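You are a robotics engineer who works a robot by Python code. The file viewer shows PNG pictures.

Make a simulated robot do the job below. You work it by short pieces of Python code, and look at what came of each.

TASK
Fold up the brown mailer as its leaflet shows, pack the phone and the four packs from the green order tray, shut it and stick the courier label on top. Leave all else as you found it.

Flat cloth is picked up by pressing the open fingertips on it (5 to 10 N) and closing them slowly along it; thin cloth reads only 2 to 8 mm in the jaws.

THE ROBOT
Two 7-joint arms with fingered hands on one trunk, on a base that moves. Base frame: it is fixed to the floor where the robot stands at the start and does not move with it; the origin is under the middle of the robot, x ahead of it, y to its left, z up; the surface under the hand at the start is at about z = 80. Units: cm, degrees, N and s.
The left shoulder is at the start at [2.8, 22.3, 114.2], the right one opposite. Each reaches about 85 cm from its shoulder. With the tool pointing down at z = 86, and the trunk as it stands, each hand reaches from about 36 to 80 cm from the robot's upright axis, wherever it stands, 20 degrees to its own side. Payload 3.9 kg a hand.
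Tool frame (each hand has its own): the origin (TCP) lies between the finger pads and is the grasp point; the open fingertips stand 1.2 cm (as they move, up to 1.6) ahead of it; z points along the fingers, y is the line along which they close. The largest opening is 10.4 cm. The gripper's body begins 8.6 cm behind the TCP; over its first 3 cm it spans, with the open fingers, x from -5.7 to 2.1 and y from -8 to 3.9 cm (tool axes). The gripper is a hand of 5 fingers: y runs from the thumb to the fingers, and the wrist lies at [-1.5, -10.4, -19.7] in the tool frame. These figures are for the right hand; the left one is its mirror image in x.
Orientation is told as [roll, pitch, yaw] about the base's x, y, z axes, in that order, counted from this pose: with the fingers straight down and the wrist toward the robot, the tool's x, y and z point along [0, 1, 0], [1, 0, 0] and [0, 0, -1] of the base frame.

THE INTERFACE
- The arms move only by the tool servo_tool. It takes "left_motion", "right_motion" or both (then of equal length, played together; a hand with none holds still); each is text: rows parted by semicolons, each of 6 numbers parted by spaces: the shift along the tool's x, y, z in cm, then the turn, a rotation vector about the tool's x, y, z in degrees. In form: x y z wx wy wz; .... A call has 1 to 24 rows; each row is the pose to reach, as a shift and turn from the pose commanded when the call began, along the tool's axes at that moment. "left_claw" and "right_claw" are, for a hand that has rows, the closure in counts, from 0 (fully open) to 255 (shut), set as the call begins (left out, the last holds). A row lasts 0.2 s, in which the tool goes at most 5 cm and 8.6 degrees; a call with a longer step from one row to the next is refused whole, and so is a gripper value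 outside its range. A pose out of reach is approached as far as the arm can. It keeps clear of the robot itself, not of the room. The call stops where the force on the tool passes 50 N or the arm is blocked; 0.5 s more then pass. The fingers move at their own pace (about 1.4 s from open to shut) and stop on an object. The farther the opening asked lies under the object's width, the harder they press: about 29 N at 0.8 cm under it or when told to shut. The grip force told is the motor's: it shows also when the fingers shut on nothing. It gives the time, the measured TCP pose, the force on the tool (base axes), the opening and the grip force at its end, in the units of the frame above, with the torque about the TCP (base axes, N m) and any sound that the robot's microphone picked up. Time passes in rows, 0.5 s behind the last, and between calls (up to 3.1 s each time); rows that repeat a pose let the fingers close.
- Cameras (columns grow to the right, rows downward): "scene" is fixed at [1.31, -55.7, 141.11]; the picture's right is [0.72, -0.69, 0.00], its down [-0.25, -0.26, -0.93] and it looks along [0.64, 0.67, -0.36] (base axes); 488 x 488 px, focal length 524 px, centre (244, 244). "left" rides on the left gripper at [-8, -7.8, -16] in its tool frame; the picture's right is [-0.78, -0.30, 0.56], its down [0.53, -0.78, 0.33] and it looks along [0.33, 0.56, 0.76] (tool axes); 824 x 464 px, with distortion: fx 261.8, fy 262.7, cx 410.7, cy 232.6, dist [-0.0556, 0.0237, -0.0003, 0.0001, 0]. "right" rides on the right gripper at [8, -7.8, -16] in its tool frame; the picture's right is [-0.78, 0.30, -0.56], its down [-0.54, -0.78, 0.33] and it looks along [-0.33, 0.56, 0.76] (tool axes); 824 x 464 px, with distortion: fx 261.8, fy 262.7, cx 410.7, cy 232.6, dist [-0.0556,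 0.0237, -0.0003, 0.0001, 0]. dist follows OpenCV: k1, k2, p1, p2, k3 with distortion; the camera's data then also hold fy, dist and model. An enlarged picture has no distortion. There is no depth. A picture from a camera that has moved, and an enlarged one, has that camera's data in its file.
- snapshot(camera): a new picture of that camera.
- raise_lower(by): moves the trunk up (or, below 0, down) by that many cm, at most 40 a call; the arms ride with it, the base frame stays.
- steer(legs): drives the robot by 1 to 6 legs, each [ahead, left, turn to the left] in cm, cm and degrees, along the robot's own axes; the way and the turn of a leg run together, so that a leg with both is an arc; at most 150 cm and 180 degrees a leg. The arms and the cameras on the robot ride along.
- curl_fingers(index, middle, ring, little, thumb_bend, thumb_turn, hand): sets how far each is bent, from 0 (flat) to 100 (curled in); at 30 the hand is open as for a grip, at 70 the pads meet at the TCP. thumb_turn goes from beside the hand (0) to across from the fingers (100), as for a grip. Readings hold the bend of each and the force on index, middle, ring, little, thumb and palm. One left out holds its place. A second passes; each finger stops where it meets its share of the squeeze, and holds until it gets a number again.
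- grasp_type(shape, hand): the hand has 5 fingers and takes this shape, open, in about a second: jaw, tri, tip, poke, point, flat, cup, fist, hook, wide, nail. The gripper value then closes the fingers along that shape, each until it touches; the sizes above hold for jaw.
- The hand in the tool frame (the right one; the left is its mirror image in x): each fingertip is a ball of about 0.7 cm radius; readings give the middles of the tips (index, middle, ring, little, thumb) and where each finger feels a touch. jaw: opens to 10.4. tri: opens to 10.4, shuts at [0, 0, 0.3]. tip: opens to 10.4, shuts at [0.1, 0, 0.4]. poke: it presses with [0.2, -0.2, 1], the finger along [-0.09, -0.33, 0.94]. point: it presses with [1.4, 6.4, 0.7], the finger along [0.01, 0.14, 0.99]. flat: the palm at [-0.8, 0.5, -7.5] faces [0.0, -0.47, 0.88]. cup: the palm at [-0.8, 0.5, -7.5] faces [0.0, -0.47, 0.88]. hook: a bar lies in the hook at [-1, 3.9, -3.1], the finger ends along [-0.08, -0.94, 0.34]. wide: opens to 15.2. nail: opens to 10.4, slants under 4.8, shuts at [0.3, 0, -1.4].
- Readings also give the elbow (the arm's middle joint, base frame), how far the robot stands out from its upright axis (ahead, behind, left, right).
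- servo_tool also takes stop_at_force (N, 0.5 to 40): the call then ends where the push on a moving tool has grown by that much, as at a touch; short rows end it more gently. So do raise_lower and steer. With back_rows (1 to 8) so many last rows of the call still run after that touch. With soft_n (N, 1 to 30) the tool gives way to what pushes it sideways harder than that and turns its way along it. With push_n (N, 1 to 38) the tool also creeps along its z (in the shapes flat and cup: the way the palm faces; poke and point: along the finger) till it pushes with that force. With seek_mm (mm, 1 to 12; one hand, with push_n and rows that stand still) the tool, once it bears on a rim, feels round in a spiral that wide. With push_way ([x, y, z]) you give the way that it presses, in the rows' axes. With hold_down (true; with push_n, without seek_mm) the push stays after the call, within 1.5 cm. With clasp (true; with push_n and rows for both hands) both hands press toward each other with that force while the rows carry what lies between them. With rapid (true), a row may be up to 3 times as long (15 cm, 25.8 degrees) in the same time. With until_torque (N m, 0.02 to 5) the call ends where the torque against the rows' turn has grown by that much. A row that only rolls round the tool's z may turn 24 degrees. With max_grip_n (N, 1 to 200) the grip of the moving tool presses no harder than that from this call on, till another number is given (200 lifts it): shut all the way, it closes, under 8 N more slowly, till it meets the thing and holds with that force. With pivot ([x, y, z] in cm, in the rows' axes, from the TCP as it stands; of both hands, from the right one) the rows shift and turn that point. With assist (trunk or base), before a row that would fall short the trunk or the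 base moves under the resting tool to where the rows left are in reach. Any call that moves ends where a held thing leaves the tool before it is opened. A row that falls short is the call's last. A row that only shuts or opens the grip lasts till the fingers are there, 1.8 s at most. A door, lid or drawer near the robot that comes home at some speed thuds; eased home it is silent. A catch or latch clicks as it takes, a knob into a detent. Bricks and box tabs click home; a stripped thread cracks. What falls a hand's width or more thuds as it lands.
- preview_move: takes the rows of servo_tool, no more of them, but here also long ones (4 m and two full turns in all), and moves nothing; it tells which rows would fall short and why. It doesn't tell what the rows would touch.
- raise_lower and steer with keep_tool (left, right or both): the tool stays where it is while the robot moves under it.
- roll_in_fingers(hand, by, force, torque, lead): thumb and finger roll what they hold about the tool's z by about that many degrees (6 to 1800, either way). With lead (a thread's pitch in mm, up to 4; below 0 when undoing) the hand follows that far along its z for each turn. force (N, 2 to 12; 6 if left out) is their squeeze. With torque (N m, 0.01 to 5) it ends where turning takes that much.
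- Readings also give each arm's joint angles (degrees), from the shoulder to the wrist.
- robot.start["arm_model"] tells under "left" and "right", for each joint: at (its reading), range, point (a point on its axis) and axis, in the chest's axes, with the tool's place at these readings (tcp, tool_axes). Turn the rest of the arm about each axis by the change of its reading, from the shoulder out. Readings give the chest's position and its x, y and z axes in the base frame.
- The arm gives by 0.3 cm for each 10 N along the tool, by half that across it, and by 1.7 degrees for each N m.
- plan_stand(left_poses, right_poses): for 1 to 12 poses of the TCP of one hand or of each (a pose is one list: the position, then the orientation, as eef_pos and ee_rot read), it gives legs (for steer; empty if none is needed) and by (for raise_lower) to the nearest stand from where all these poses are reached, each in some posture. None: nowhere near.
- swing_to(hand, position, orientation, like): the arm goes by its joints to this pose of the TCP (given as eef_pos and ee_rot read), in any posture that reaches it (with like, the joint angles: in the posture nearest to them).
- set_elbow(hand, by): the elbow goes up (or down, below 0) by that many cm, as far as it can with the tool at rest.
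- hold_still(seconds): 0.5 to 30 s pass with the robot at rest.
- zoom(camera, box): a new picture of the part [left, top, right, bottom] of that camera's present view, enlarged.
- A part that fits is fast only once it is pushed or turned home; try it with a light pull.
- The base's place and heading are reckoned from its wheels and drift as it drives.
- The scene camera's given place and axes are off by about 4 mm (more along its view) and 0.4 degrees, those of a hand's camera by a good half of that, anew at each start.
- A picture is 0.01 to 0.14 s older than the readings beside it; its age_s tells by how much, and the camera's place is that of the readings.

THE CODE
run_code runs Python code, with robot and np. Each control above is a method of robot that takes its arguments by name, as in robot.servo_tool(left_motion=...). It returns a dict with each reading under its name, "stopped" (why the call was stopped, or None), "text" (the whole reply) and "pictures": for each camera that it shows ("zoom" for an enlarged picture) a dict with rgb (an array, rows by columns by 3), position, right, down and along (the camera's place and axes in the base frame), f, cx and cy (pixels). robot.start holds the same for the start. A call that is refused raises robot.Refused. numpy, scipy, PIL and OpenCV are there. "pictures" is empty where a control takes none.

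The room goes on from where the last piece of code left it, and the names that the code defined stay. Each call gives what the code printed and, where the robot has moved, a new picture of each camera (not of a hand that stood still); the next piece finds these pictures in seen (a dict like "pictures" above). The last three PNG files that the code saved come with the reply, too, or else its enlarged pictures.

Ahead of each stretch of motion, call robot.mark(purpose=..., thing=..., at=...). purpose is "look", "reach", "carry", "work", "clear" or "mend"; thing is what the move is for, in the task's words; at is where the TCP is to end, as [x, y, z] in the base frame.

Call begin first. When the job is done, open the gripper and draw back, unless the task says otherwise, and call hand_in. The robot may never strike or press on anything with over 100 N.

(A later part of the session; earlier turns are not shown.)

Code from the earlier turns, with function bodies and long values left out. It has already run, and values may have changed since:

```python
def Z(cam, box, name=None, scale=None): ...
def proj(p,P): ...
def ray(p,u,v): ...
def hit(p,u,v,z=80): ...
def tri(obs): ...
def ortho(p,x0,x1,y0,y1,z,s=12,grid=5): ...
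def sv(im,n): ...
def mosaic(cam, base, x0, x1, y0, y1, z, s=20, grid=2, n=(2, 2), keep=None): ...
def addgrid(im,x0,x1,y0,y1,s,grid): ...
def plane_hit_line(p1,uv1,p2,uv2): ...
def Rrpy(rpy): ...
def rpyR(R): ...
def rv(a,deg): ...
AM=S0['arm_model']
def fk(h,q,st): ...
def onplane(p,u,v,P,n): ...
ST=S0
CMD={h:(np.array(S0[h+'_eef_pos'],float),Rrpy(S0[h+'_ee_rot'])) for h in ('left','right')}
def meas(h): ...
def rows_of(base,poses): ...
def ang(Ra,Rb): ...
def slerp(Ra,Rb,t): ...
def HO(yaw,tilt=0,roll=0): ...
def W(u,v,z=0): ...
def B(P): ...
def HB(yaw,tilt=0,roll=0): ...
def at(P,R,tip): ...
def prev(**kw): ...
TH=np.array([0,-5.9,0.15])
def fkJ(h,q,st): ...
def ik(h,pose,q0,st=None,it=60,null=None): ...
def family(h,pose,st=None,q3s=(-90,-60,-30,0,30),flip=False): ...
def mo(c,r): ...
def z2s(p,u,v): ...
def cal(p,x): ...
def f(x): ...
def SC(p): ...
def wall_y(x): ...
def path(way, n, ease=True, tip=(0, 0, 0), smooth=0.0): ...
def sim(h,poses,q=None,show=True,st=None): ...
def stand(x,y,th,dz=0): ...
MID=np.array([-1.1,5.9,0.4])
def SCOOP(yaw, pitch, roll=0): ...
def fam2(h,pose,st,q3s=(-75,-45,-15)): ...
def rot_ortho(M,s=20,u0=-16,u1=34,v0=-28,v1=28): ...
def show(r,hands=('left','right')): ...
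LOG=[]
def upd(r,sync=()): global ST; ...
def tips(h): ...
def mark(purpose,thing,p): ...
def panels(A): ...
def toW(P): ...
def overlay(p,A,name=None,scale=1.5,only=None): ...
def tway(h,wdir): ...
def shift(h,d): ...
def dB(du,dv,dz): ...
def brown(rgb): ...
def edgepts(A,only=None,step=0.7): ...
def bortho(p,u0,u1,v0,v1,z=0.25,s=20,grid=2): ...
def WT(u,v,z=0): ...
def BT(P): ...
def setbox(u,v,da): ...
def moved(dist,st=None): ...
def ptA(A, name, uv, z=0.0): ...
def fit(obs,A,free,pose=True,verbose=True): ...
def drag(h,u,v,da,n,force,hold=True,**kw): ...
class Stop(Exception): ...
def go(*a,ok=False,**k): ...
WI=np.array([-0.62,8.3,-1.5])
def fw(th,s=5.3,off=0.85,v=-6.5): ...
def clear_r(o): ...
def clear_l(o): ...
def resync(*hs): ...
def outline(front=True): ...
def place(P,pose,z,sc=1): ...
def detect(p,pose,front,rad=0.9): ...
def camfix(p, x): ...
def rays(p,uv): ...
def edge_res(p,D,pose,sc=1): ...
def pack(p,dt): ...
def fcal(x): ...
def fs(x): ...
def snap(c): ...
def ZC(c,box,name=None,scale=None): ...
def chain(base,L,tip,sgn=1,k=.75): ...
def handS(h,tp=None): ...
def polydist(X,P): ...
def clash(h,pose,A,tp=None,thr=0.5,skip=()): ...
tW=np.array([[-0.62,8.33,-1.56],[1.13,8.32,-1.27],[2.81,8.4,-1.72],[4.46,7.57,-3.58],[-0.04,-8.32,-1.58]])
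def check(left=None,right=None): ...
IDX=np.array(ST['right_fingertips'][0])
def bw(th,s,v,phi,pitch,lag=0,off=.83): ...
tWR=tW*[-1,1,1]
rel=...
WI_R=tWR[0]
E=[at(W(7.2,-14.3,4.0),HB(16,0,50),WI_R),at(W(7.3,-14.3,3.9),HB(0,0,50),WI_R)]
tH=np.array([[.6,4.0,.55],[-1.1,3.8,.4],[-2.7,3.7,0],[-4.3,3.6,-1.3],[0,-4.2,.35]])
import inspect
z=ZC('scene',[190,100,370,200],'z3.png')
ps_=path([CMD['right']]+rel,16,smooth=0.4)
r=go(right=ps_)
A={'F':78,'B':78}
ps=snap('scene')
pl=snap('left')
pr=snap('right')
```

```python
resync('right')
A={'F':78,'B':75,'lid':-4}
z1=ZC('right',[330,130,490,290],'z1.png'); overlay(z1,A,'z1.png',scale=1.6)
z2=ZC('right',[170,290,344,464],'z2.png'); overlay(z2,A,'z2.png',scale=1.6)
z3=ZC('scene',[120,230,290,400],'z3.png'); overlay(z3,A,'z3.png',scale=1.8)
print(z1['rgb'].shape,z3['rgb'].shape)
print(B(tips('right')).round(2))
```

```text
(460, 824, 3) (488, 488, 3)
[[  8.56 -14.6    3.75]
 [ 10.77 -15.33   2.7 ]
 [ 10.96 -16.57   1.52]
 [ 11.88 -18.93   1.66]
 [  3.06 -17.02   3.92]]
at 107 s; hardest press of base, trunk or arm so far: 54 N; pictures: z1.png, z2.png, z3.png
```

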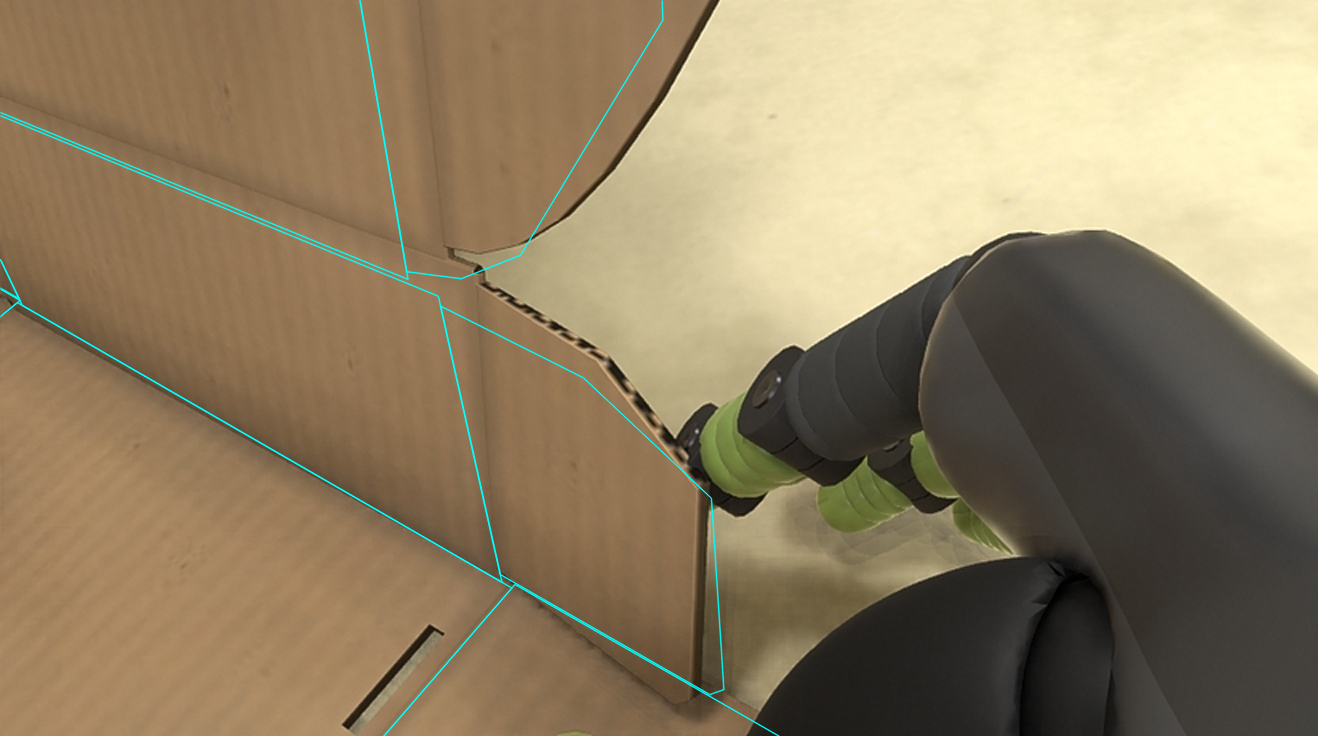

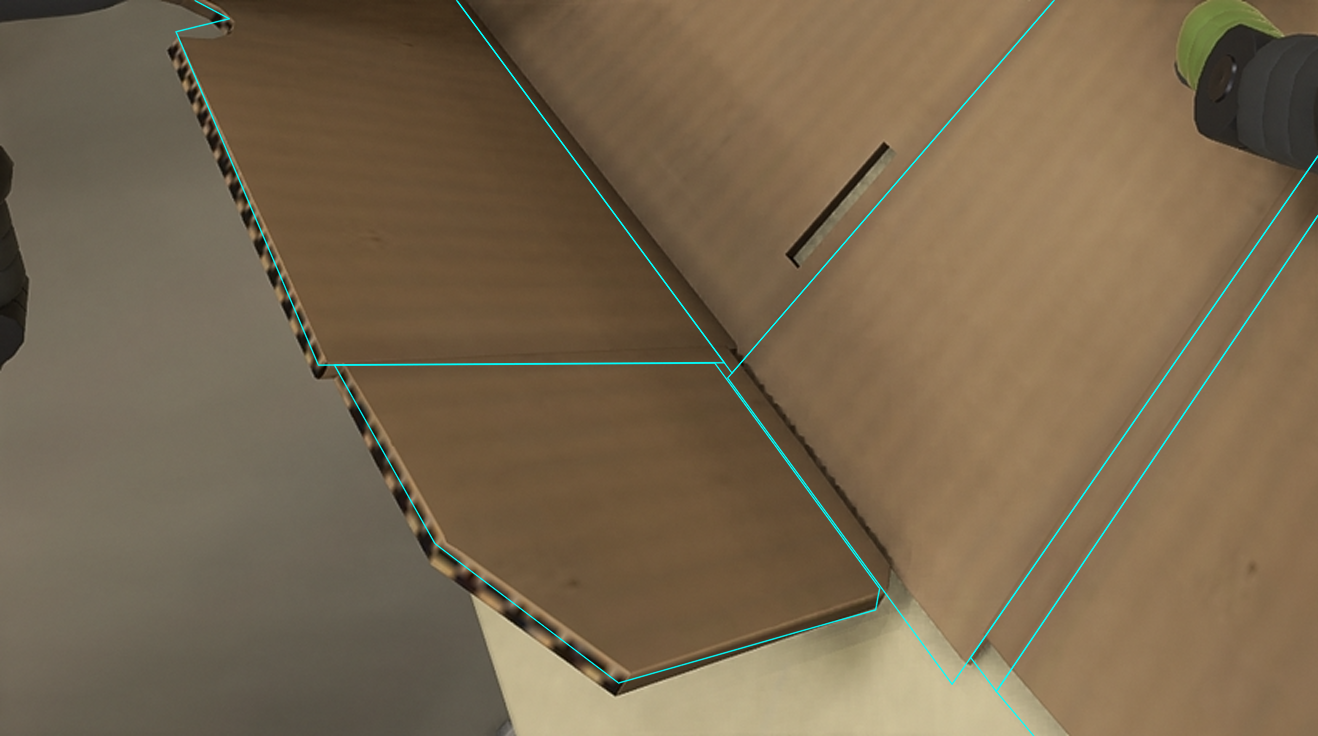

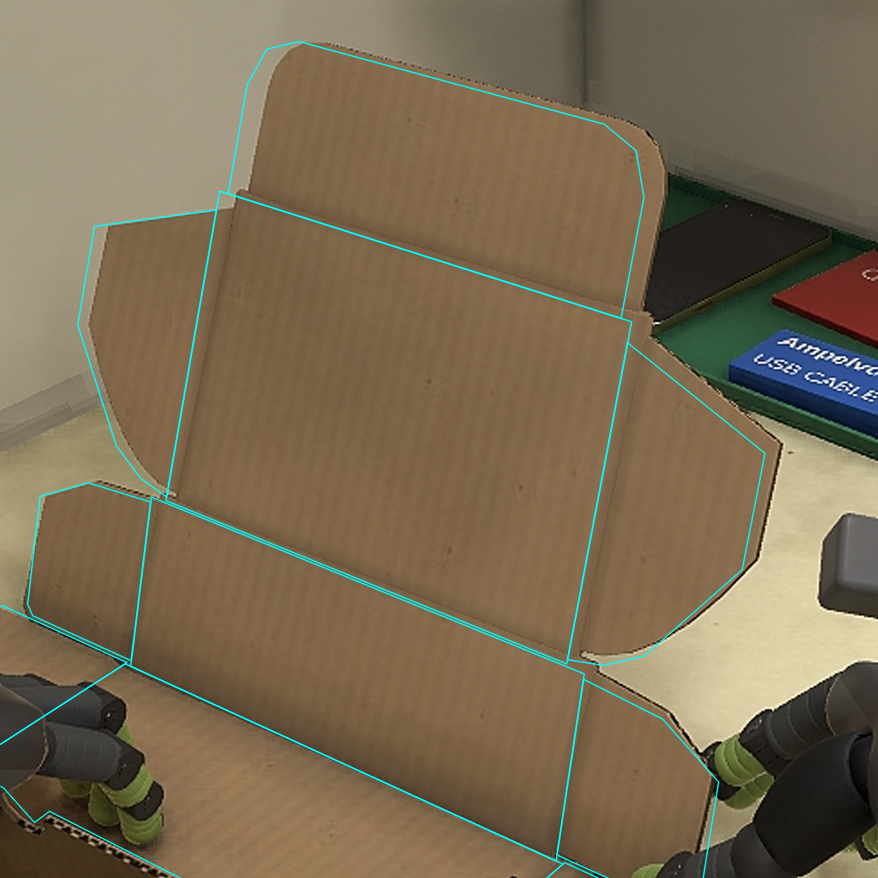

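```python
def px(x,y,s): return ((x+.5)/s-.5,(y+.5)/s-.5)
obs=[(z1,'B',(13.45,-10.5),px(474,270,1.6)),(z1,'eBR',(13.0,-13.9),px(597,360,1.6)),(z1,'eBR',(11.65,-16.45),px(698,487,1.6)),(z1,'eBR',(6.68,-16.1),px(678,703,1.6)),
(z2,'F',(-13.45,-10.5),px(322,368,1.6)),(z2,'eFR',(-11.65,-16.45),px(628,678,1.6)),(z2,'base',(-6.45,-10.8),px(740,362,1.6)),(z2,'SR',(-6.55,-17.95),px(968,662,1.6)),
(z3,'dR',(23,-15.85),px(779,443,1.8)),(z3,'dL',(23,15.85),px(107,227,1.8)),(z3,'lid',(25.9,9.72),px(236,192,1.8)),(z3,'eBL',(11.65,16.45),px(43,495,1.8)),(z1,'base',(6.45,-10.8),px(522,587,1.6))]
A=fit(obs,{'F':78,'B':72,'lid':-3,'eBR':5},['F','B','lid','eBR'])
print([ (B(p[0]).round(2),rpyR(p[1]).round(1)) for p in E], rpyR(CMD['right'][1]))
print('now',clash('right',CMD['right'],A,tWR))
E2=[at(W(8.0,-14.6,4.2),HB(18,0,50),WI_R),at(W(7.6,-14.4,4.3),HB(8,0,50),WI_R),at(W(7.6,-14.3,4.3),HB(0,0,50),WI_R)]
ps_=path([CMD['right']]+E2,8,tip=WI_R)
for p in ps_: print(B(p[0]).round(1),B(p[0]+p[1]@tWR[4]).round(1),clash('right',p,A,tWR))
```

```text
box at [-5.05 -0.35] turn 5.9 {'F': np.float64(76.2), 'B': np.float64(68.4), 'lid': np.float64(0.8), 'eBR': np.float64(9.1)} res [0.03 0.1  0.02 0.06 0.04 0.06 0.07 0.09 0.07 0.08 0.11 0.07 0.27]
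[(array([ -1.3 , -15.85,   2.52]), array([50. ,  0. , 26.3])), (array([ -1.27, -13.52,   2.42]), array([50. ,  0. , 10.3]))] [49.6  0.5 30.4]
now 
[  3.5 -16.9   3.5] [ -4.  -20.7   4.6] 
[  1.7 -16.6   3.1] [ -5.8 -20.4   4.2] 
[ -0.2 -16.3   2.7] [ -7.8 -20.    3.8] eBR/indexM -0.6 eBR/index -0.6
[ -0.5 -15.7   2.8] [ -8.3 -18.7   3.8] eBR/indexM -0.8 eBR/index -0.8 eBR/middle 0.4
[ -0.7 -15.    2.8] [ -8.7 -17.5   3.9] eBR/indexM -0.7 eBR/index -0.9 eBR/middleM 0.3 eBR/middle 0.2
[ -0.8 -14.4   2.8] [ -8.9 -16.3   3.9] eFR/thumbM 0.4 eFR/thumb 0.2 eBR/indexM -0.6 eBR/index -0.8 eBR/middleM 0.1 eBR/middle 0.1
[ -0.8 -13.9   2.8] [ -9.  -15.4   3.9] eFR/thumbM -0.3 eFR/thumb -0.3 eBR/indexM -0.5 eBR/index -0.7 eBR/middleM -0.0 eBR/middle -0.0
[ -0.7 -13.5   2.8] [ -9.1 -14.7   3.9] eFR/thumbM -0.4 eFR/thumb -0.4 eBR/indexM -0.4 eBR/index -0.7 eBR/middleM -0.1 eBR/middle -0.1
at 107 s; hardest press of base, trunk or arm so far: 54 N; pictures: none, as the robot has not moved
```

```python
mark('reach','brown mailer right ears',ps_[-1][0])
r=upd(robot.grasp_type(shape='wide',hand='right'))
check(right=ps_)
r=go(right=ps_)
print(B(tips('right')).round(2))
for v,e,b in ((-14.8,45,80),(-13,70,86),(-11,100,88),(-10,115,87),(-9.3,125,86),(-8.5,135,85)):
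    A2=dict(A,F=b,B=b,eFR=e,eBR=e)
    print(v,clash('right',(W(0,v,3.8),HB(0,0,50)),A2,tH,thr=0.3))
pr=snap('right');overlay(pr,A,'r.png',scale=1.3)
```

```text
check right err 0.00 clear 10.0 q [  28   25  -37  102 -140   47 -122] elbow [ 22. -42.  87.]
  [right off [ 0.   -0.51  0.32] 0.8 deg]
t 110.5 stopped=None
 R box[ -0.83 -14.     3.14] rot[50.5, 0.1, 11.8] F[3.3, -10.1, 1.4] T[0.08, 0.17, 0.59] open 15.16 grip 0.1 ff[0.5, 0.0, 0.1, 0.0, 9.2, 0.1]
    q[  28   26  -36  103 -138   48 -124] elbow[21.78, -42.02, 87.55]
 extra {'left_still pressing with': 24, 'left_touch': [None, [0.96, 8.77, -0.61], None, None, None], 'right_touch': [[0.89, 6.83, -3.31], None, None, None, [0.1, -6.74, -2.11]], "right joints allow a turn about the tool's z of": [330.0, -20.0], 'hardest press of base, trunk or arm so far': '54 N', 'stops so far': 1}
[[  7.38 -14.57   4.47]
 [  7.49 -15.66   3.03]
 [  7.55 -16.92   2.07]
 [  7.07 -19.79   1.95]
 [ -9.08 -15.41   3.9 ]]
-14.8 eFR/thumb -0.0 eBR/index -0.5
-13 eBR/index -0.2
-11 eFR/thumb -0.3 eBR/index -0.7
-10 eFR/thumb -0.6 eBR/indexM 0.2 eBR/index -0.8 eBR/middle 0.2
-9.3 eFR/thumb -0.7 eBR/indexM 0.0 eBR/index -0.8 eBR/middle 0.1
-8.5 eFR/thumbM 0.1 eFR/thumb -0.7 eBR/indexM -0.1 eBR/index -0.8 eBR/middleM 0.0 eBR/middle 0.0
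at 111 s; hardest press of base, trunk or arm so far: 54 N; pictures: scene, right, r.png
```

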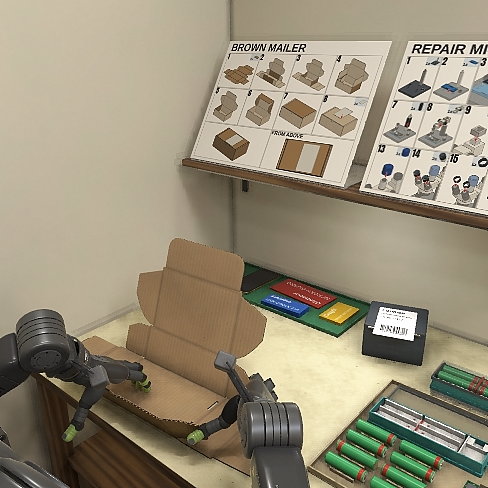

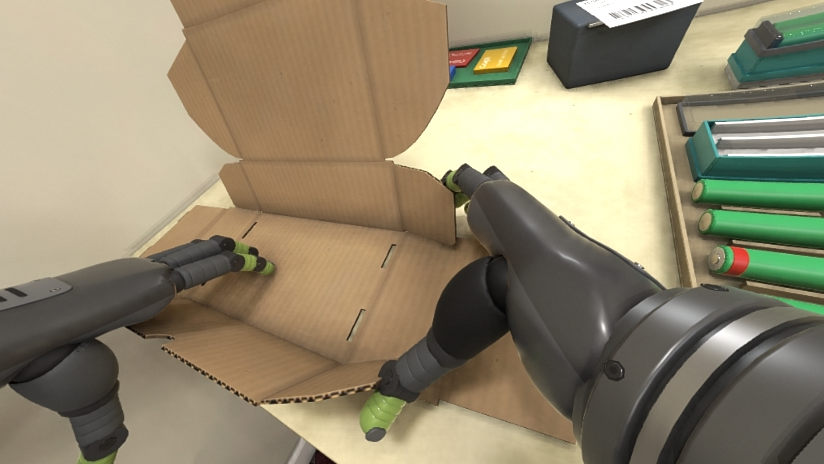

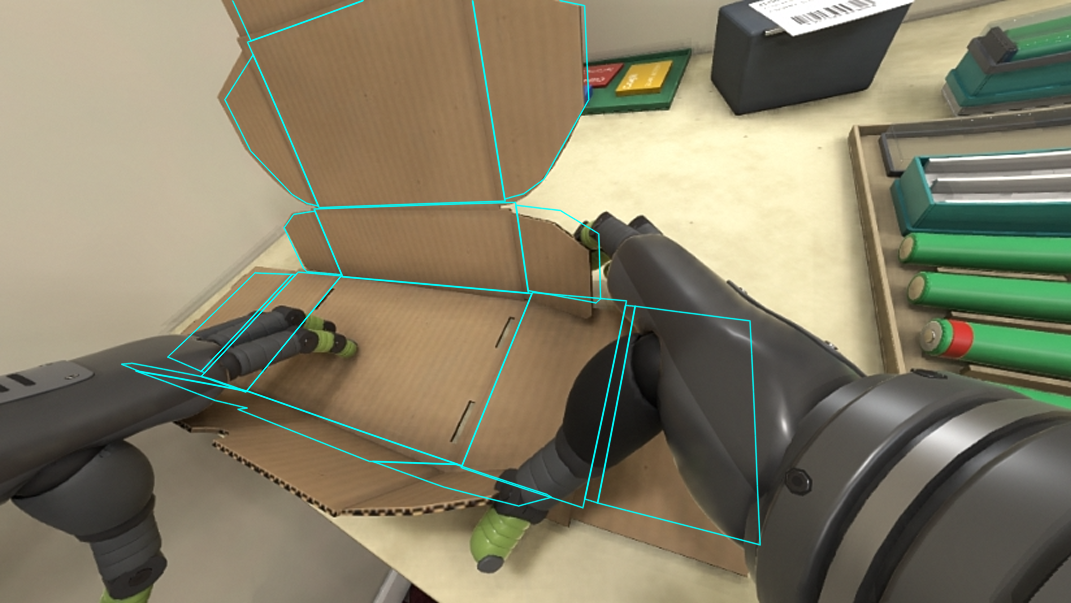

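```python
z1=ZC('right',[200,280,500,450],'z1.png')
z2=ZC('right',[340,140,520,280],'z2.png')
z3=ZC('scene',[120,350,260,470],'z3.png',scale=2)
print(z1['rgb'].shape,z2['rgb'].shape,z3['rgb'].shape)
```

```text
(460, 824, 3) (460, 824, 3) (488, 488, 3)
at 111 s; hardest press of base, trunk or arm so far: 54 N; pictures: z1.png, z2.png, z3.png
```

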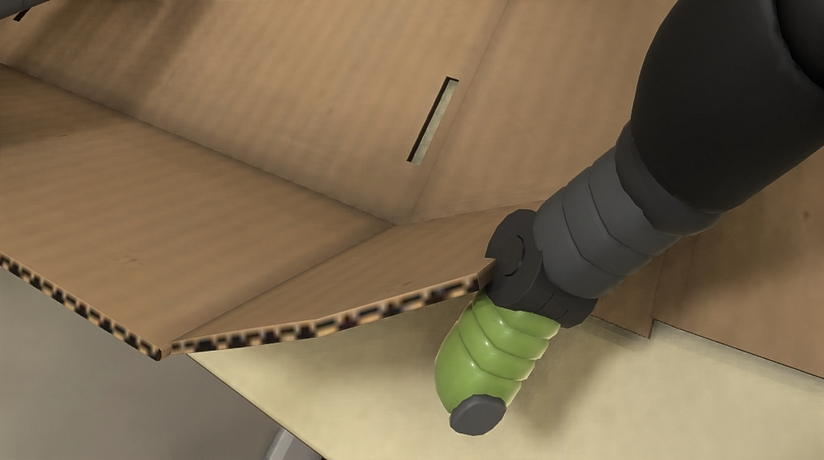

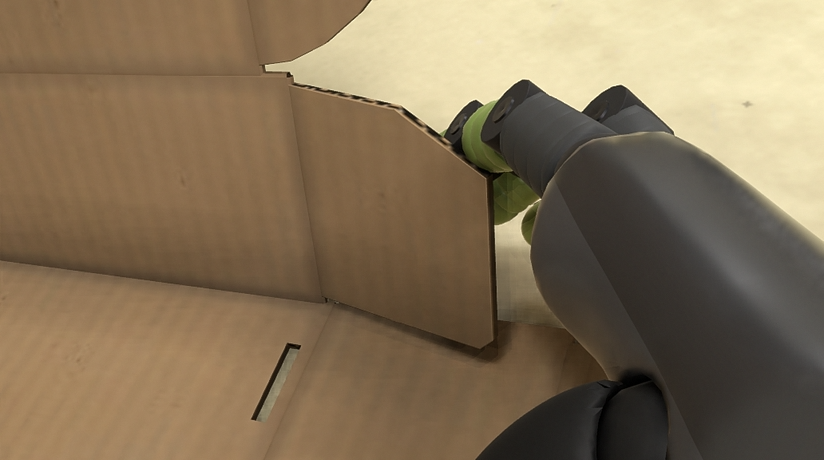

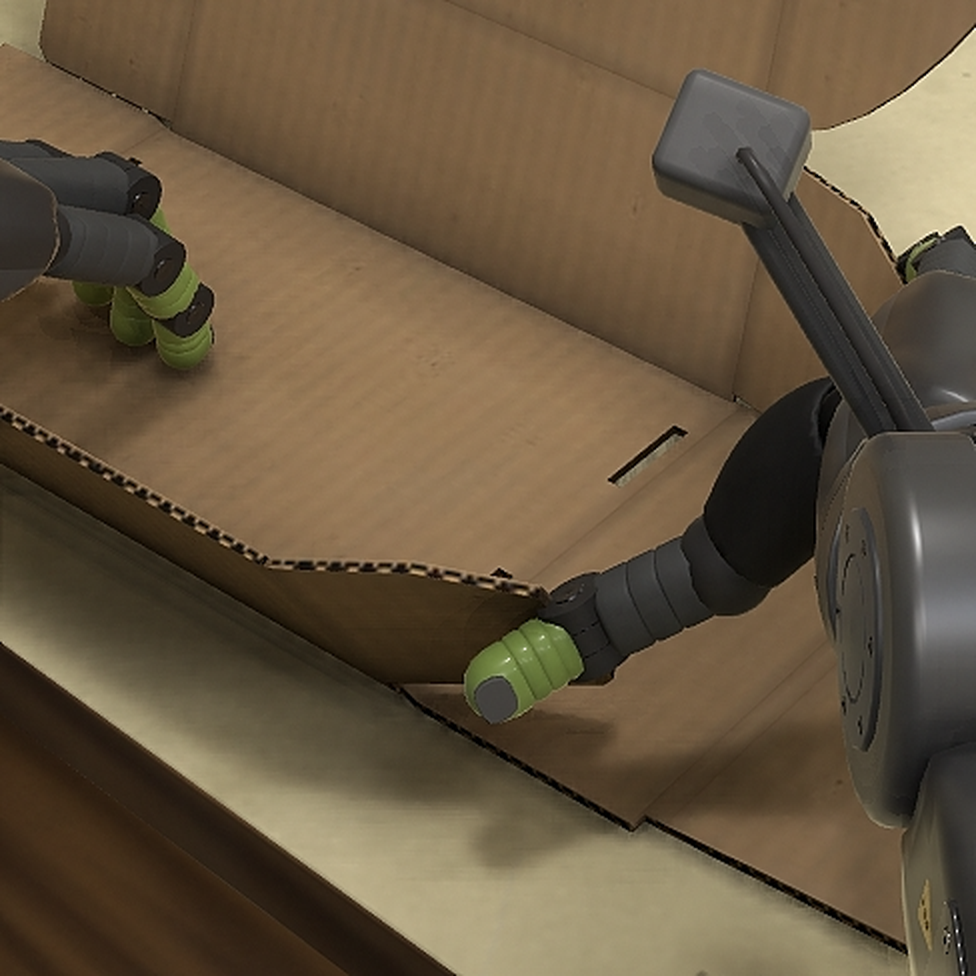

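```python
R_=HB(0,0,50)
ps_=[(W(-0.7,-14.9,3.2),R_),(W(-0.5,-15.6,3.6),R_),(W(-0.25,-15.6,3.8),R_),(W(0,-15.2,3.8),R_),(W(0,-14.6,3.8),R_),(W(0,-14.2,3.8),R_)]
check(right=ps_)
mark('work','brown mailer right ears',ps_[-1][0])
r=go(right=ps_,right_claw=144)
print(B(tips('right')).round(2)); print(np.array(ST['right_fingertips']))
A2=dict(A,F=84,B=84,eFR=55,eBR=55)
pr=snap('right');overlay(pr,A2,'r.png',scale=1.3)
z3=ZC('scene',[110,320,270,480],'z3.png',scale=2)
```

```text
check right err 0.01 clear 10.8 q [  29   25  -35  102 -138   49 -123] elbow [ 22. -42.  88.]
  [right off [-0.02 -0.13  0.21] 0.3 deg]
t 113.0 stopped=None
 R box[ -0.05 -14.33   4.01] rot[50.3, -0.1, 11.2] F[1.1, -0.6, 0.3] T[0.03, -0.03, -0.05] open 7.29 grip 23.7 ff[1.6, 0.0, 0.0, 0.0, 0.0, 0.1]
    q[  29   26  -35  103 -137   48 -123] elbow[22.63, -42.4, 87.74]
 extra {'left_still pressing with': 24, 'left_touch': [None, [0.63, 8.67, -0.69], None, None, None], 'right_touch': [[0.85, 3.81, 0.88], None, None, None, None], "right joints allow a turn about the tool's z of": [330.0, -20.0], 'hardest press of base, trunk or arm so far': '54 N', 'stops so far': 1}
[[  4.16 -13.49   4.18]
 [  3.59 -14.84   2.92]
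 [  5.26 -16.09   1.95]
 [  5.06 -18.28   1.78]
 [ -1.9  -13.99   3.84]]
[[ 0.66  4.21  0.54]
 [-1.17  3.63  0.3 ]
 [-2.72  5.3  -0.04]
 [-4.25  5.1  -1.62]
 [ 0.09 -1.85  0.37]]
at 114 s; hardest press of base, trunk or arm so far: 54 N; pictures: scene, right, r.png, z3.png
```

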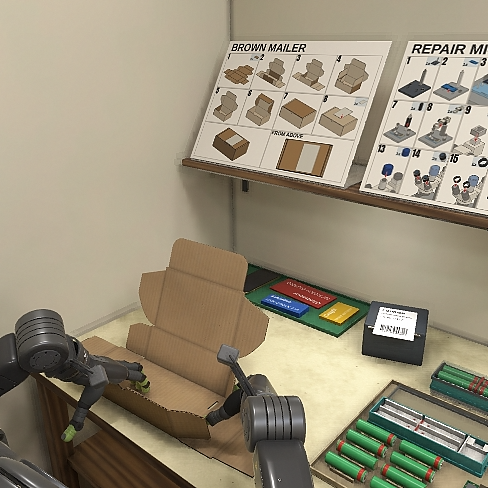

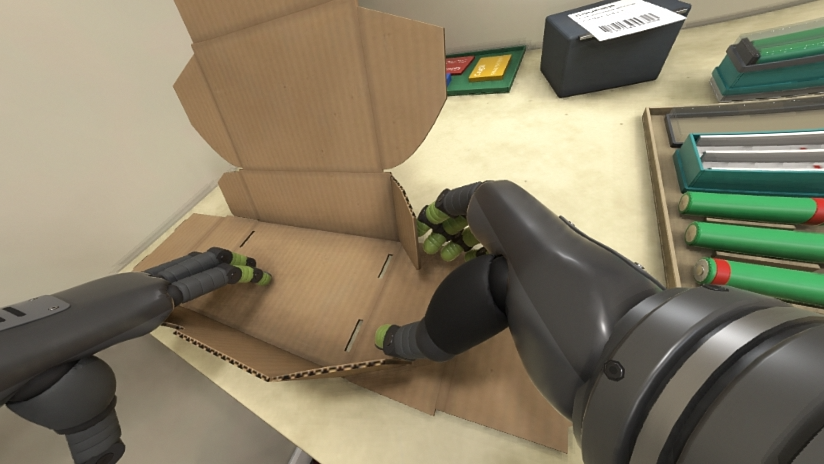

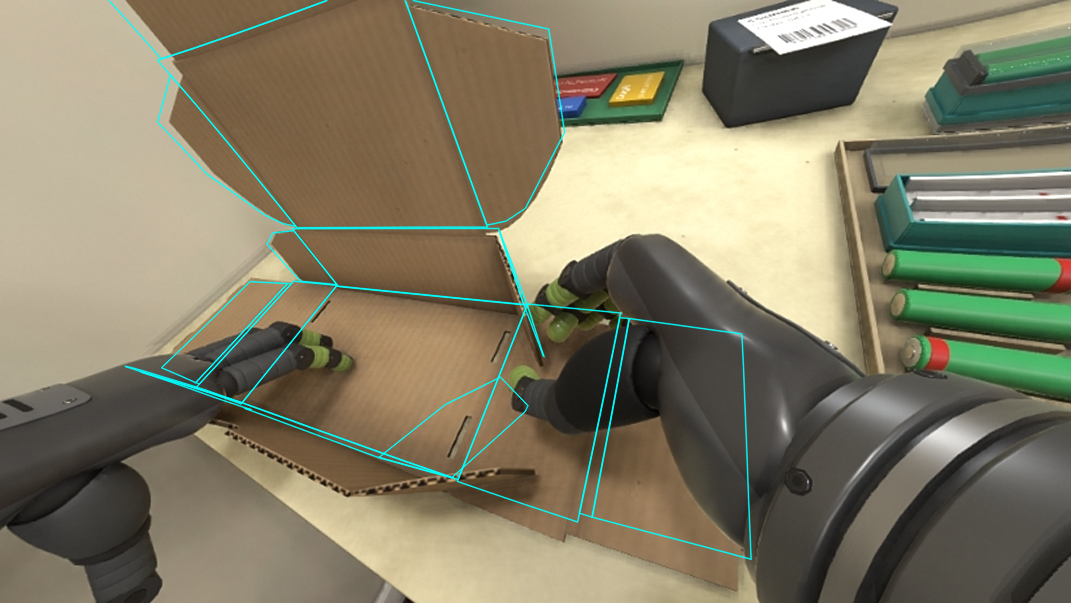

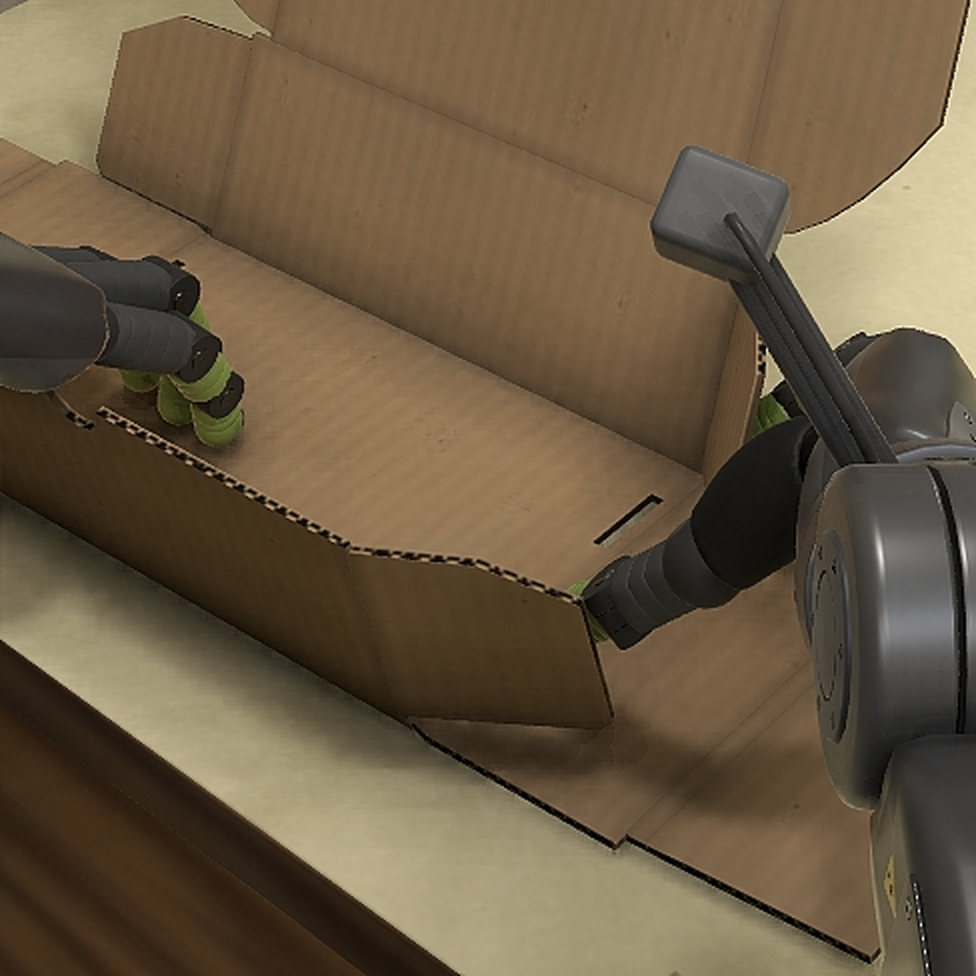

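```python
z1=ZC('right',[150,270,600,464],'z1.png',scale=1.5)
z2=ZC('right',[200,130,520,310],'z2.png',scale=1.5)
print(z1['rgb'].shape,z2['rgb'].shape)
```

```text
(460, 824, 3) (460, 824, 3)
at 114 s; hardest press of base, trunk or arm so far: 54 N; pictures: z1.png, z2.png
```

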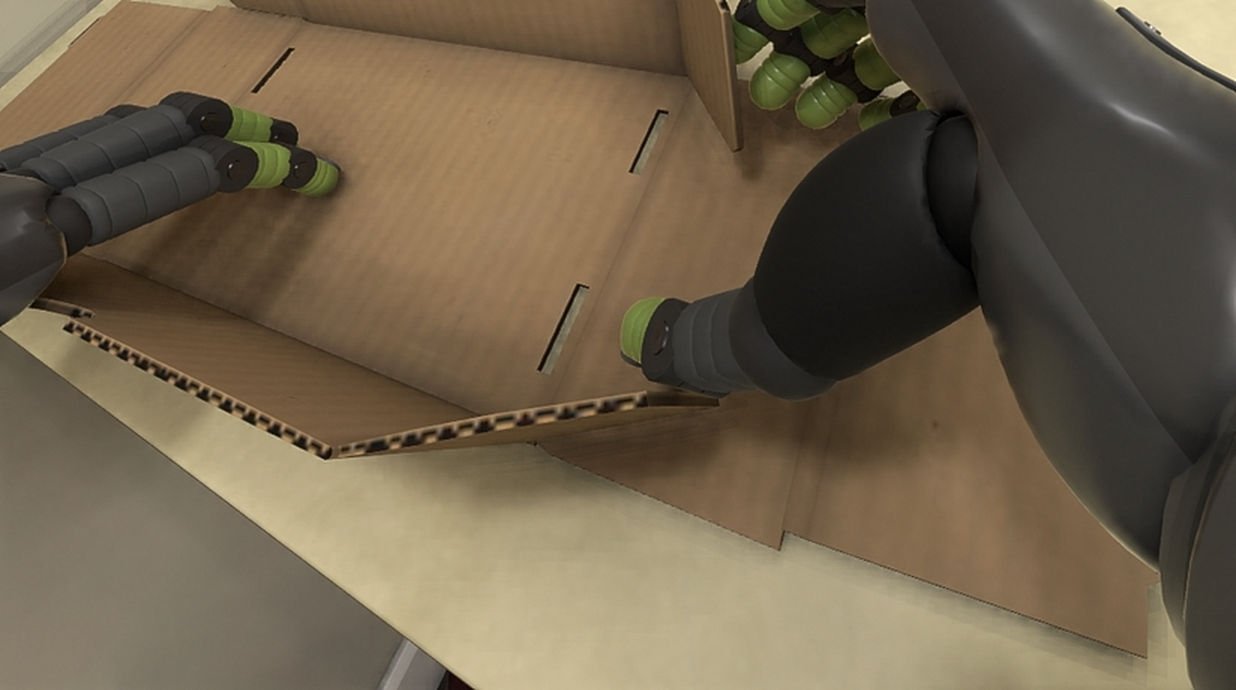

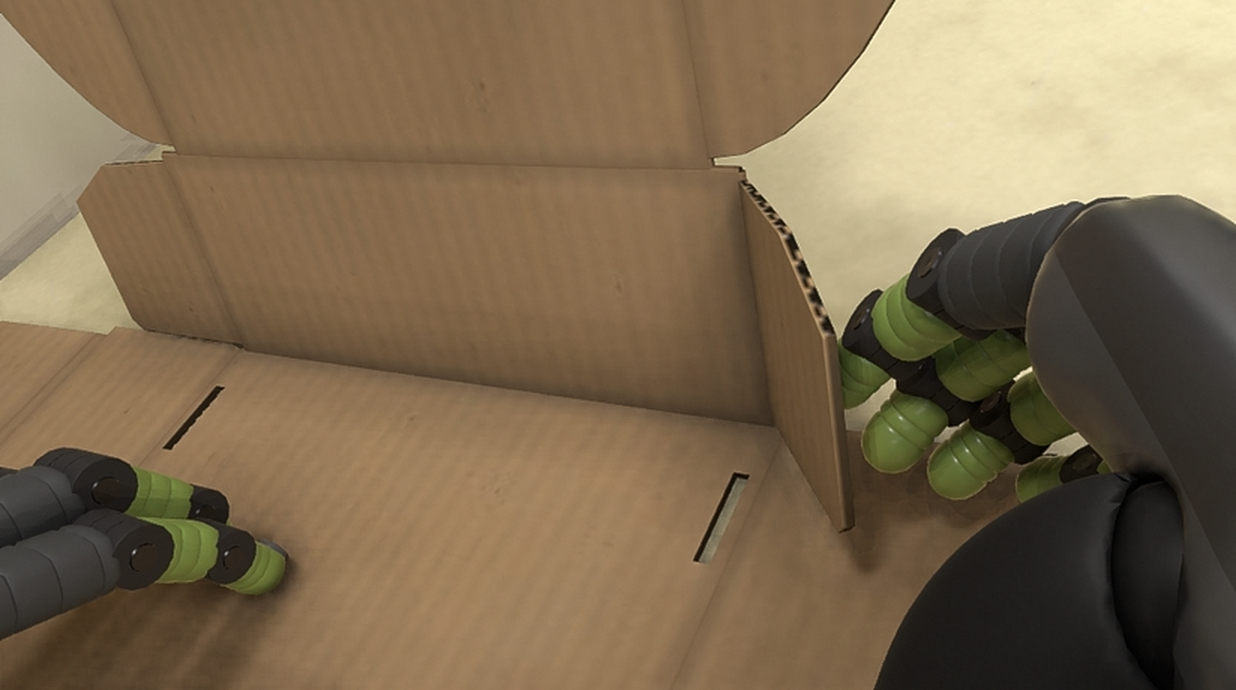

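```python
s=1.5
obs=[(z1,'base',(-3.37,-10.13),px(564,328,s)),(z1,'base',(3.37,-10.13),px(649,142,s)),(z1,'base',(3.37,10.13),px(273,70,s)),(z1,'SR',(-6.55,-17.95),px(780,547,s)),(z1,'IR',(-5.85,-25.5),px(1146,657,s)),
(z1,'F',(-13.45,-10.5),px(327,452,s)),(z1,'eFR',(-11.65,-16.45),px(645,400,s)),(z1,'eFR',(-7.06,-16.45),px(720,403,s)),(z1,'F',(-13.45,-1.07),px(70,326,s)),
(z2,'B',(13.45,-10.5),px(742,171,s)),(z2,'B',(13.45,10.5),px(163,154,s)),(z2,'eBR',(11.65,-16.45),px(829,335,s)),(z2,'eBR',(7.06,-16.45),px(849,527,s))]
A=fit(obs,dict(A,F=72,B=82,eFR=30,eBR=55,SR=0),['F','B','eFR','eBR'])
print(B(tips('right')).round(2),B(tips('left')).round(2))
for n in ('eFR','eBR'): print(n,panels(A)[n].round(2))
pr=snap('right');overlay(pr,A,'r.png',scale=1.5)
```

```text
box at [-5.48 -0.23] turn 3.9 {'F': np.float64(77.1), 'B': np.float64(68.3), 'eFR': np.float64(24.9), 'eBR': np.float64(49.0)} res [0.08 0.14 0.12 0.09 0.3  0.02 0.1  0.04 0.41 0.2  0.28 0.07 0.06]
[[  5.04 -13.49   4.18]
 [  4.51 -14.86   2.92]
 [  6.23 -16.05   1.95]
 [  6.11 -18.25   1.78]
 [ -1.   -14.2    3.84]] [[ -0.97   2.41   1.05]
 [ -0.83   4.16   1.03]
 [ -0.8    5.74   1.43]
 [ -1.27   7.41   3.61]
 [-17.5    2.82   1.73]]
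eFR [[ -6.5  -10.5    0.42]
 [ -4.2  -15.58   0.95]
 [ -4.14 -15.9    1.35]
 [ -5.17 -15.9    5.83]
 [ -6.51 -13.58   6.9 ]
 [ -7.97 -10.5    6.83]]
eBR [[  6.53 -10.5    0.41]
 [  2.61 -14.18   1.97]
 [  2.5  -14.41   2.43]
 [  4.2  -14.41   6.69]
 [  6.49 -12.73   7.23]
 [  8.96 -10.5    6.52]]
at 114 s; hardest press of base, trunk or arm so far: 54 N; pictures: r.png
```

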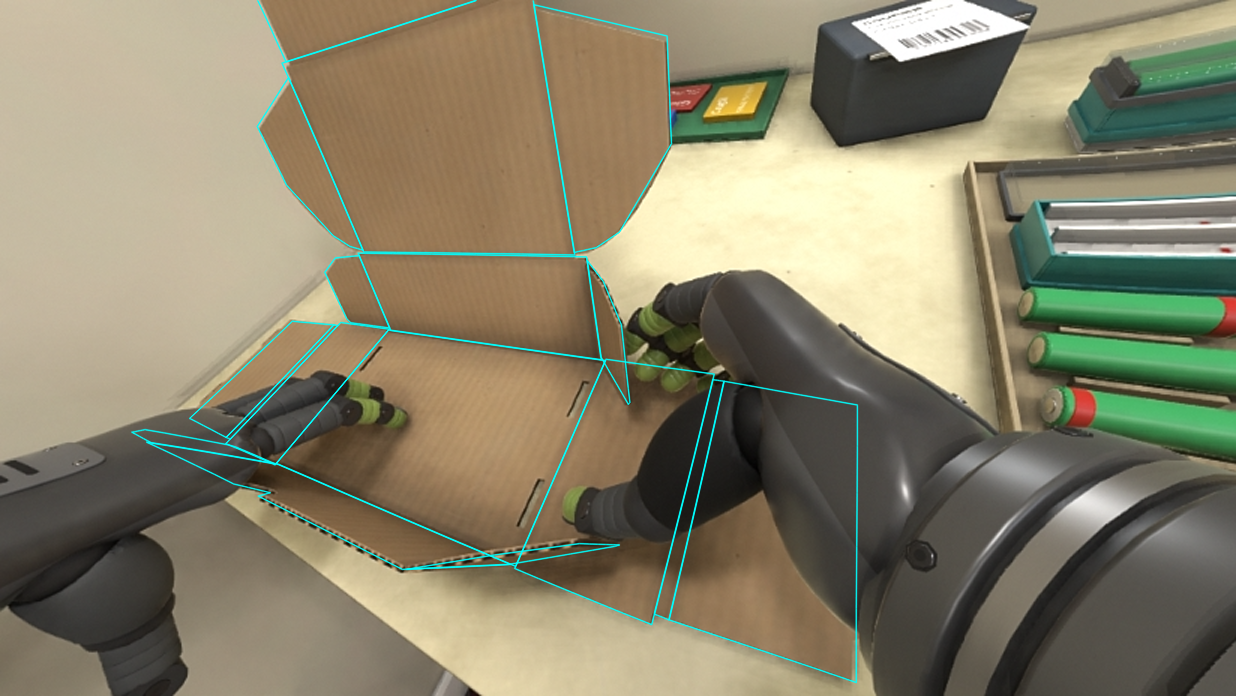

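```python
for r in LOG[-32:]:
    try: print('%.1f'%r['t'],r['stopped'],'R',r['right_contact_force'],r['right_finger forces'],'L',r['left_contact_force'],r['left_finger forces'])
    except Exception as e: print('x',e)
print(AM['left']['range'],AM['right']['range'])
print([k for k in LOG[-1].keys()])
```

```text
34.3 None R [0.9, -0.2, -0.6] [0.0, 0.0, 0.1, 0.1, 0.0, 0.1] L [4.2, 0.2, 9.0] [2.6, 0.6, 0.1, 0.0, 6.3, 0.0]
37.2 None R [-0.5, 0.6, 0.0] [0.0, 0.1, 0.1, 0.0, 0.0, 0.0] L [0.3, -0.1, 0.5] [0.0, 0.0, 0.1, 0.0, 0.0, 0.0]
39.6 None R [0.2, -0.1, -0.1] [0.1, 0.0, 0.0, 0.1, 0.1, 0.0] L [0.2, -0.2, 2.2] [0.3, 1.3, 0.0, 0.0, 0.0, 0.0]
43.1 None R [0.0, 1.1, -0.2] [0.1, 0.0, 0.0, 0.1, 0.0, 0.0] L [0.5, 0.3, -0.8] [0.0, 0.1, 0.1, 0.0, 0.0, 0.0]
44.1 None R [-0.1, -0.7, -0.4] [0.0, 0.0, 0.0, 0.0, 0.1, 0.1] L [-0.7, 1.5, 10.1] [0.3, 4.9, 0.1, 0.0, 5.4, 0.1]
48.6 None R [-4.0, -1.1, -2.1] [4.1, 0.1, 0.1, 0.0, 0.0, 0.1] L [3.4, 0.7, 7.5] [0.1, 3.7, 0.1, 0.0, 4.0, 0.0]
49.9 None R [-3.0, -0.6, -0.1] [2.9, 0.1, 0.0, 0.0, 0.0, 0.1] L [1.1, 3.0, 21.1] [0.2, 12.4, 0.0, 0.1, 9.5, 0.0]
51.7 None R [-2.4, -1.4, -0.2] [2.9, 0.0, 0.0, 0.1, 0.1, 0.1] L [-0.1, 2.6, 24.1] [0.0, 14.2, 0.1, 0.0, 10.0, 0.0]
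54.2 None R [-1.1, -0.8, -1.1] [1.0, 0.1, 0.0, 0.0, 0.0, 0.0] L [-0.2, 2.5, 24.1] [0.0, 13.1, 0.0, 0.0, 10.5, 0.0]
57.1 None R [0.5, -0.2, 0.0] [0.0, 0.0, 0.1, 0.0, 0.1, 0.0] L [-0.5, -0.6, 1.6] [0.0, 1.6, 0.0, 0.1, 0.1, 0.0]
58.7 None R [0.3, 0.7, -0.8] [0.0, 0.1, 0.0, 0.1, 0.0, 0.0] L [-2.9, 3.4, 24.9] [0.3, 15.6, 0.0, 0.1, 8.7, 0.1]
61.2 None R [-4.0, -0.5, 1.5] [3.9, 0.1, 0.0, 0.0, 0.0, 0.0] L [-3.5, 2.2, 20.0] [0.4, 14.2, 0.1, 0.0, 6.0, 0.0]
62.8 stopped in row 5 (right hand): the force on the tool changed by as much as was asked; the commanded pose now lies on the row's line, as far along as the tool got R [-2.8, -0.2, 2.3] [3.7, 0.0, 0.1, 0.0, 0.0, 0.0] L [-3.0, 2.6, 22.3] [0.0, 15.8, 0.1, 0.1, 6.6, 0.0]
63.8 None R [-3.0, -0.6, 2.4] [3.6, 0.0, 0.0, 0.2, 0.0, 0.1] L [-2.9, 2.9, 22.7] [0.1, 16.9, 0.0, 0.0, 5.4, 0.0]
65.8 None R [-1.7, 0.4, 4.8] [4.3, 0.0, 0.1, 0.0, 0.0, 0.1] L [-4.0, 3.2, 22.1] [0.0, 16.6, 0.1, 0.0, 5.8, 0.0]
68.8 None R [-2.1, -0.8, 3.9] [5.0, 0.0, 0.0, 0.0, 0.0, 0.1] L [-1.5, 2.1, 22.2] [0.1, 16.4, 0.1, 0.0, 5.5, 0.0]
74.7 None R [0.0, 0.6, 0.8] [0.0, 0.1, 0.0, 0.1, 0.0, 0.1] L [0.2, 0.5, 0.2] [0.1, 0.0, 0.0, 0.0, 0.0, 0.0]
77.0 None R [0.1, -0.9, 0.0] [0.1, 0.1, 0.0, 0.1, 0.0, 0.1] L [0.1, 0.4, 0.1] [0.1, 0.0, 0.0, 0.1, 0.1, 0.1]
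80.7 None R [0.6, 0.0, 0.8] [0.0, 0.1, 0.1, 0.0, 0.0, 0.0] L [-1.3, 0.3, -0.4] [8.6, 5.6, 2.0, 0.0, 16.3, 0.0]
83.1 None R [-0.7, -0.2, -0.2] [0.1, 0.0, 0.0, 0.0, 0.0, 0.0] L [0.5, 1.1, -0.5] [10.0, 5.7, 1.4, 0.0, 17.2, 0.0]
85.1 None R [0.9, -1.5, 8.2] [0.0, 8.5, 0.0, 0.1, 0.0, 0.0] L [-0.6, 0.2, -0.9] [10.5, 5.2, 1.0, 0.0, 16.9, 0.0]
87.7 None R [-0.1, 0.2, -0.9] [0.7, 0.0, 0.1, 0.0, 0.0, 0.1] L [0.0, -0.5, 2.0] [10.7, 6.4, 0.6, 0.0, 17.6, 0.1]
93.0 None R [0.0, 1.1, -1.7] [0.9, 0.0, 0.0, 0.1, 0.0, 0.0] L [-0.6, -1.2, 1.2] [0.0, 1.7, 0.0, 0.0, 0.1, 0.0]
95.1 None R [0.7, 1.7, -5.9] [2.6, 0.1, 1.8, 1.0, 0.0, 0.0] L [-5.5, -0.9, 23.4] [0.8, 22.5, 0.1, 0.0, 0.0, 0.3]
96.4 None R [2.0, -0.6, -4.4] [3.5, 0.1, 0.2, 0.8, 0.0, 0.1] L [-4.2, -0.1, 23.3] [0.1, 23.3, 0.0, 0.0, 0.0, 0.1]
99.5 None R [2.8, -0.4, 1.1] [2.5, 0.0, 0.2, 0.1, 0.0, 0.1] L [0.5, 2.1, 23.2] [0.0, 23.3, 0.0, 0.0, 0.0, 0.1]
101.5 None R [2.5, 0.7, 2.3] [3.0, 0.0, 0.0, 0.1, 0.1, 0.0] L [2.7, 2.7, 23.1] [0.0, 22.9, 0.0, 0.0, 0.0, 0.0]
102.9 None R [1.4, 0.1, 2.9] [3.7, 0.1, 0.0, 0.1, 0.0, 0.1] L [1.7, 1.7, 22.4] [0.0, 22.9, 0.0, 0.0, 0.1, 0.0]
107.3 None R [0.4, -0.7, 0.1] [0.2, 0.1, 0.0, 0.0, 0.1, 0.1] L [0.7, 1.6, 23.3] [0.1, 23.2, 0.0, 0.0, 0.0, 0.0]
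108.2 None R [0.1, 0.2, 0.2] [0.0, 0.0, 0.0, 0.0, 0.0, 0.0] L [0.1, 1.5, 23.7] [0.0, 23.1, 0.0, 0.1, 0.0, 0.0]
110.5 None R [3.3, -10.1, 1.4] [0.5, 0.0, 0.1, 0.0, 9.2, 0.1] L [-1.3, 2.8, 22.8] [0.1, 23.6, 0.1, 0.0, 0.0, 0.0]
113.0 None R [1.1, -0.6, 0.3] [1.6, 0.0, 0.0, 0.0, 0.0, 0.1] L [-2.5, 5.4, 23.6] [0.1, 23.4, 0.1, 0.0, 0.1, 0.1]
[[-66.0, 170.0], [-23.0, 147.0], [-147.0, 147.0], [2.0, 144.0], [-164.0, 164.0], [-115.0, 115.0], [-172.0, 172.0]] [[-66.0, 170.0], [-23.0, 147.0], [-147.0, 147.0], [2.0, 144.0], [-164.0, 164.0], [-115.0, 115.0], [-172.0, 172.0]]
['stopped', 'text', 't', 'left_eef_pos', 'left_ee_rot', 'left_contact_force', 'left_still pressing with', 'left_wrist_torque', 'left_opening', 'left_grip_force', 'left_shape', 'left_bend', 'left_finger forces', 'left_fingertips', 'left_touch', 'left_joint angles', 'left_elbow', 'right_eef_pos', 'right_ee_rot', 'right_contact_force', 'right_wrist_torque', 'right_opening', 'right_grip_force', 'right_shape', 'right_bend', 'right_finger forces', 'right_fingertips', 'right_touch', 'right_joint angles', 'right_elbow', "right joints allow a turn about the tool's z of", 'trunk travel left (down, up)', 'robot x, y, heading', 'stands out', 'chest position', 'chest axes', 'hardest press of base, trunk or arm so far', 'stops so far', 'pictures']
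at 114 s; hardest press of base, trunk or arm so far: 54 N; pictures: none, as the robot has not moved
```

```python
def earpt(A,name,e,s,r,off=0.85):
    k=1 if name[1]=='B' else -1; sg=1 if name[2]=='L' else -1; w=np.radians(A[name[1]]);e=np.radians(e)
    H=np.array([k*6.45,sg*10.5,0.2]);d=np.array([k*np.cos(w),0,np.sin(w)]);nin=np.array([-k*np.sin(w),0,np.cos(w)]);y=np.array([0,sg,0.])
    return H+s*d+r*(np.cos(e)*y+np.sin(e)*nin)+off*(-np.cos(e)*nin+np.sin(e)*y)
tp=np.array(ST['right_fingertips']);I_=tp[0]
R_=HB(0,0,50)
way=[CMD['right']]+[at(W(*earpt(A,'eBR',e,3.1,3.8)),R_,I_) for e in (70,90,110,124)]
ps_=path(way,8,tip=I_)
for p,e in zip(way[1:],(70,90,110,124)): print(B(p[0]).round(1),clash('right',p,dict(A,eBR=e),tp,thr=0.3))
check(right=ps_)
mark('work','brown mailer right back ear',ps_[-1][0])
r=go(right=ps_,ok=True)
print(B(tips('right')).round(2)); print(np.array(ST['right_fingertips']))
pr=snap('right');overlay(pr,dict(A,eBR=124),'r.png',scale=1.5)
```

```text
[  0.3 -13.4   4.1] eBR/index -0.0
[ -0.1 -12.2   4.3] eBR/index -0.0
[ -0.2 -10.8   4.3] eBR/index 0.0
[ 0.  -9.9  4.3] eBR/index 0.0
  check right err 0.02 clear 12.3 q [  29   19  -37  103 -149   52 -116] elbow [ 22. -38.  86.]
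  [right resynced; off by [ 1.5  -4.34 -0.3 ]]
t 114.5 stopped=stopped in row 1 (right hand): the held thing left the tool; the commanded pose is now the measured one
 R box[  0.81 -14.44   3.96] rot[50.3, 0.0, 11.2] F[0.5, 0.5, -0.7] T[0.0, 0.0, -0.05] open 6.84 grip 0.1 ff[1.2, 0.0, 0.0, 0.0, 0.0, 0.0]
    q[  29   26  -35  103 -137   48 -123] elbow[22.63, -42.4, 87.74]
 extra {'left_still pressing with': 24, 'left_touch': [None, [0.69, 8.73, -0.64], None, None, None], 'right_touch': [[1.06, 3.81, 0.67], None, None, None, None], "right joints allow a turn about the tool's z of": [330.0, -20.0], 'hardest press of base, trunk or arm so far': '54 N', 'stops so far': 1, 'stopped in row 1 (right hand)': 'the held thing left the tool; the commanded pose is now the measured one'}
[[  4.94 -13.59   4.22]
 [  4.83 -14.68   2.85]
 [  4.98 -16.1    1.85]
 [  5.15 -17.92   1.44]
 [ -3.33 -14.43   3.73]]
[[ 0.65  4.16  0.38]
 [-1.09  4.01  0.42]
 [-2.78  4.11 -0.04]
 [-4.25  4.22 -1.18]
 [-0.08 -4.14  0.27]]
at 115 s; hardest press of base, trunk or arm so far: 54 N; pictures: scene, r.png
```

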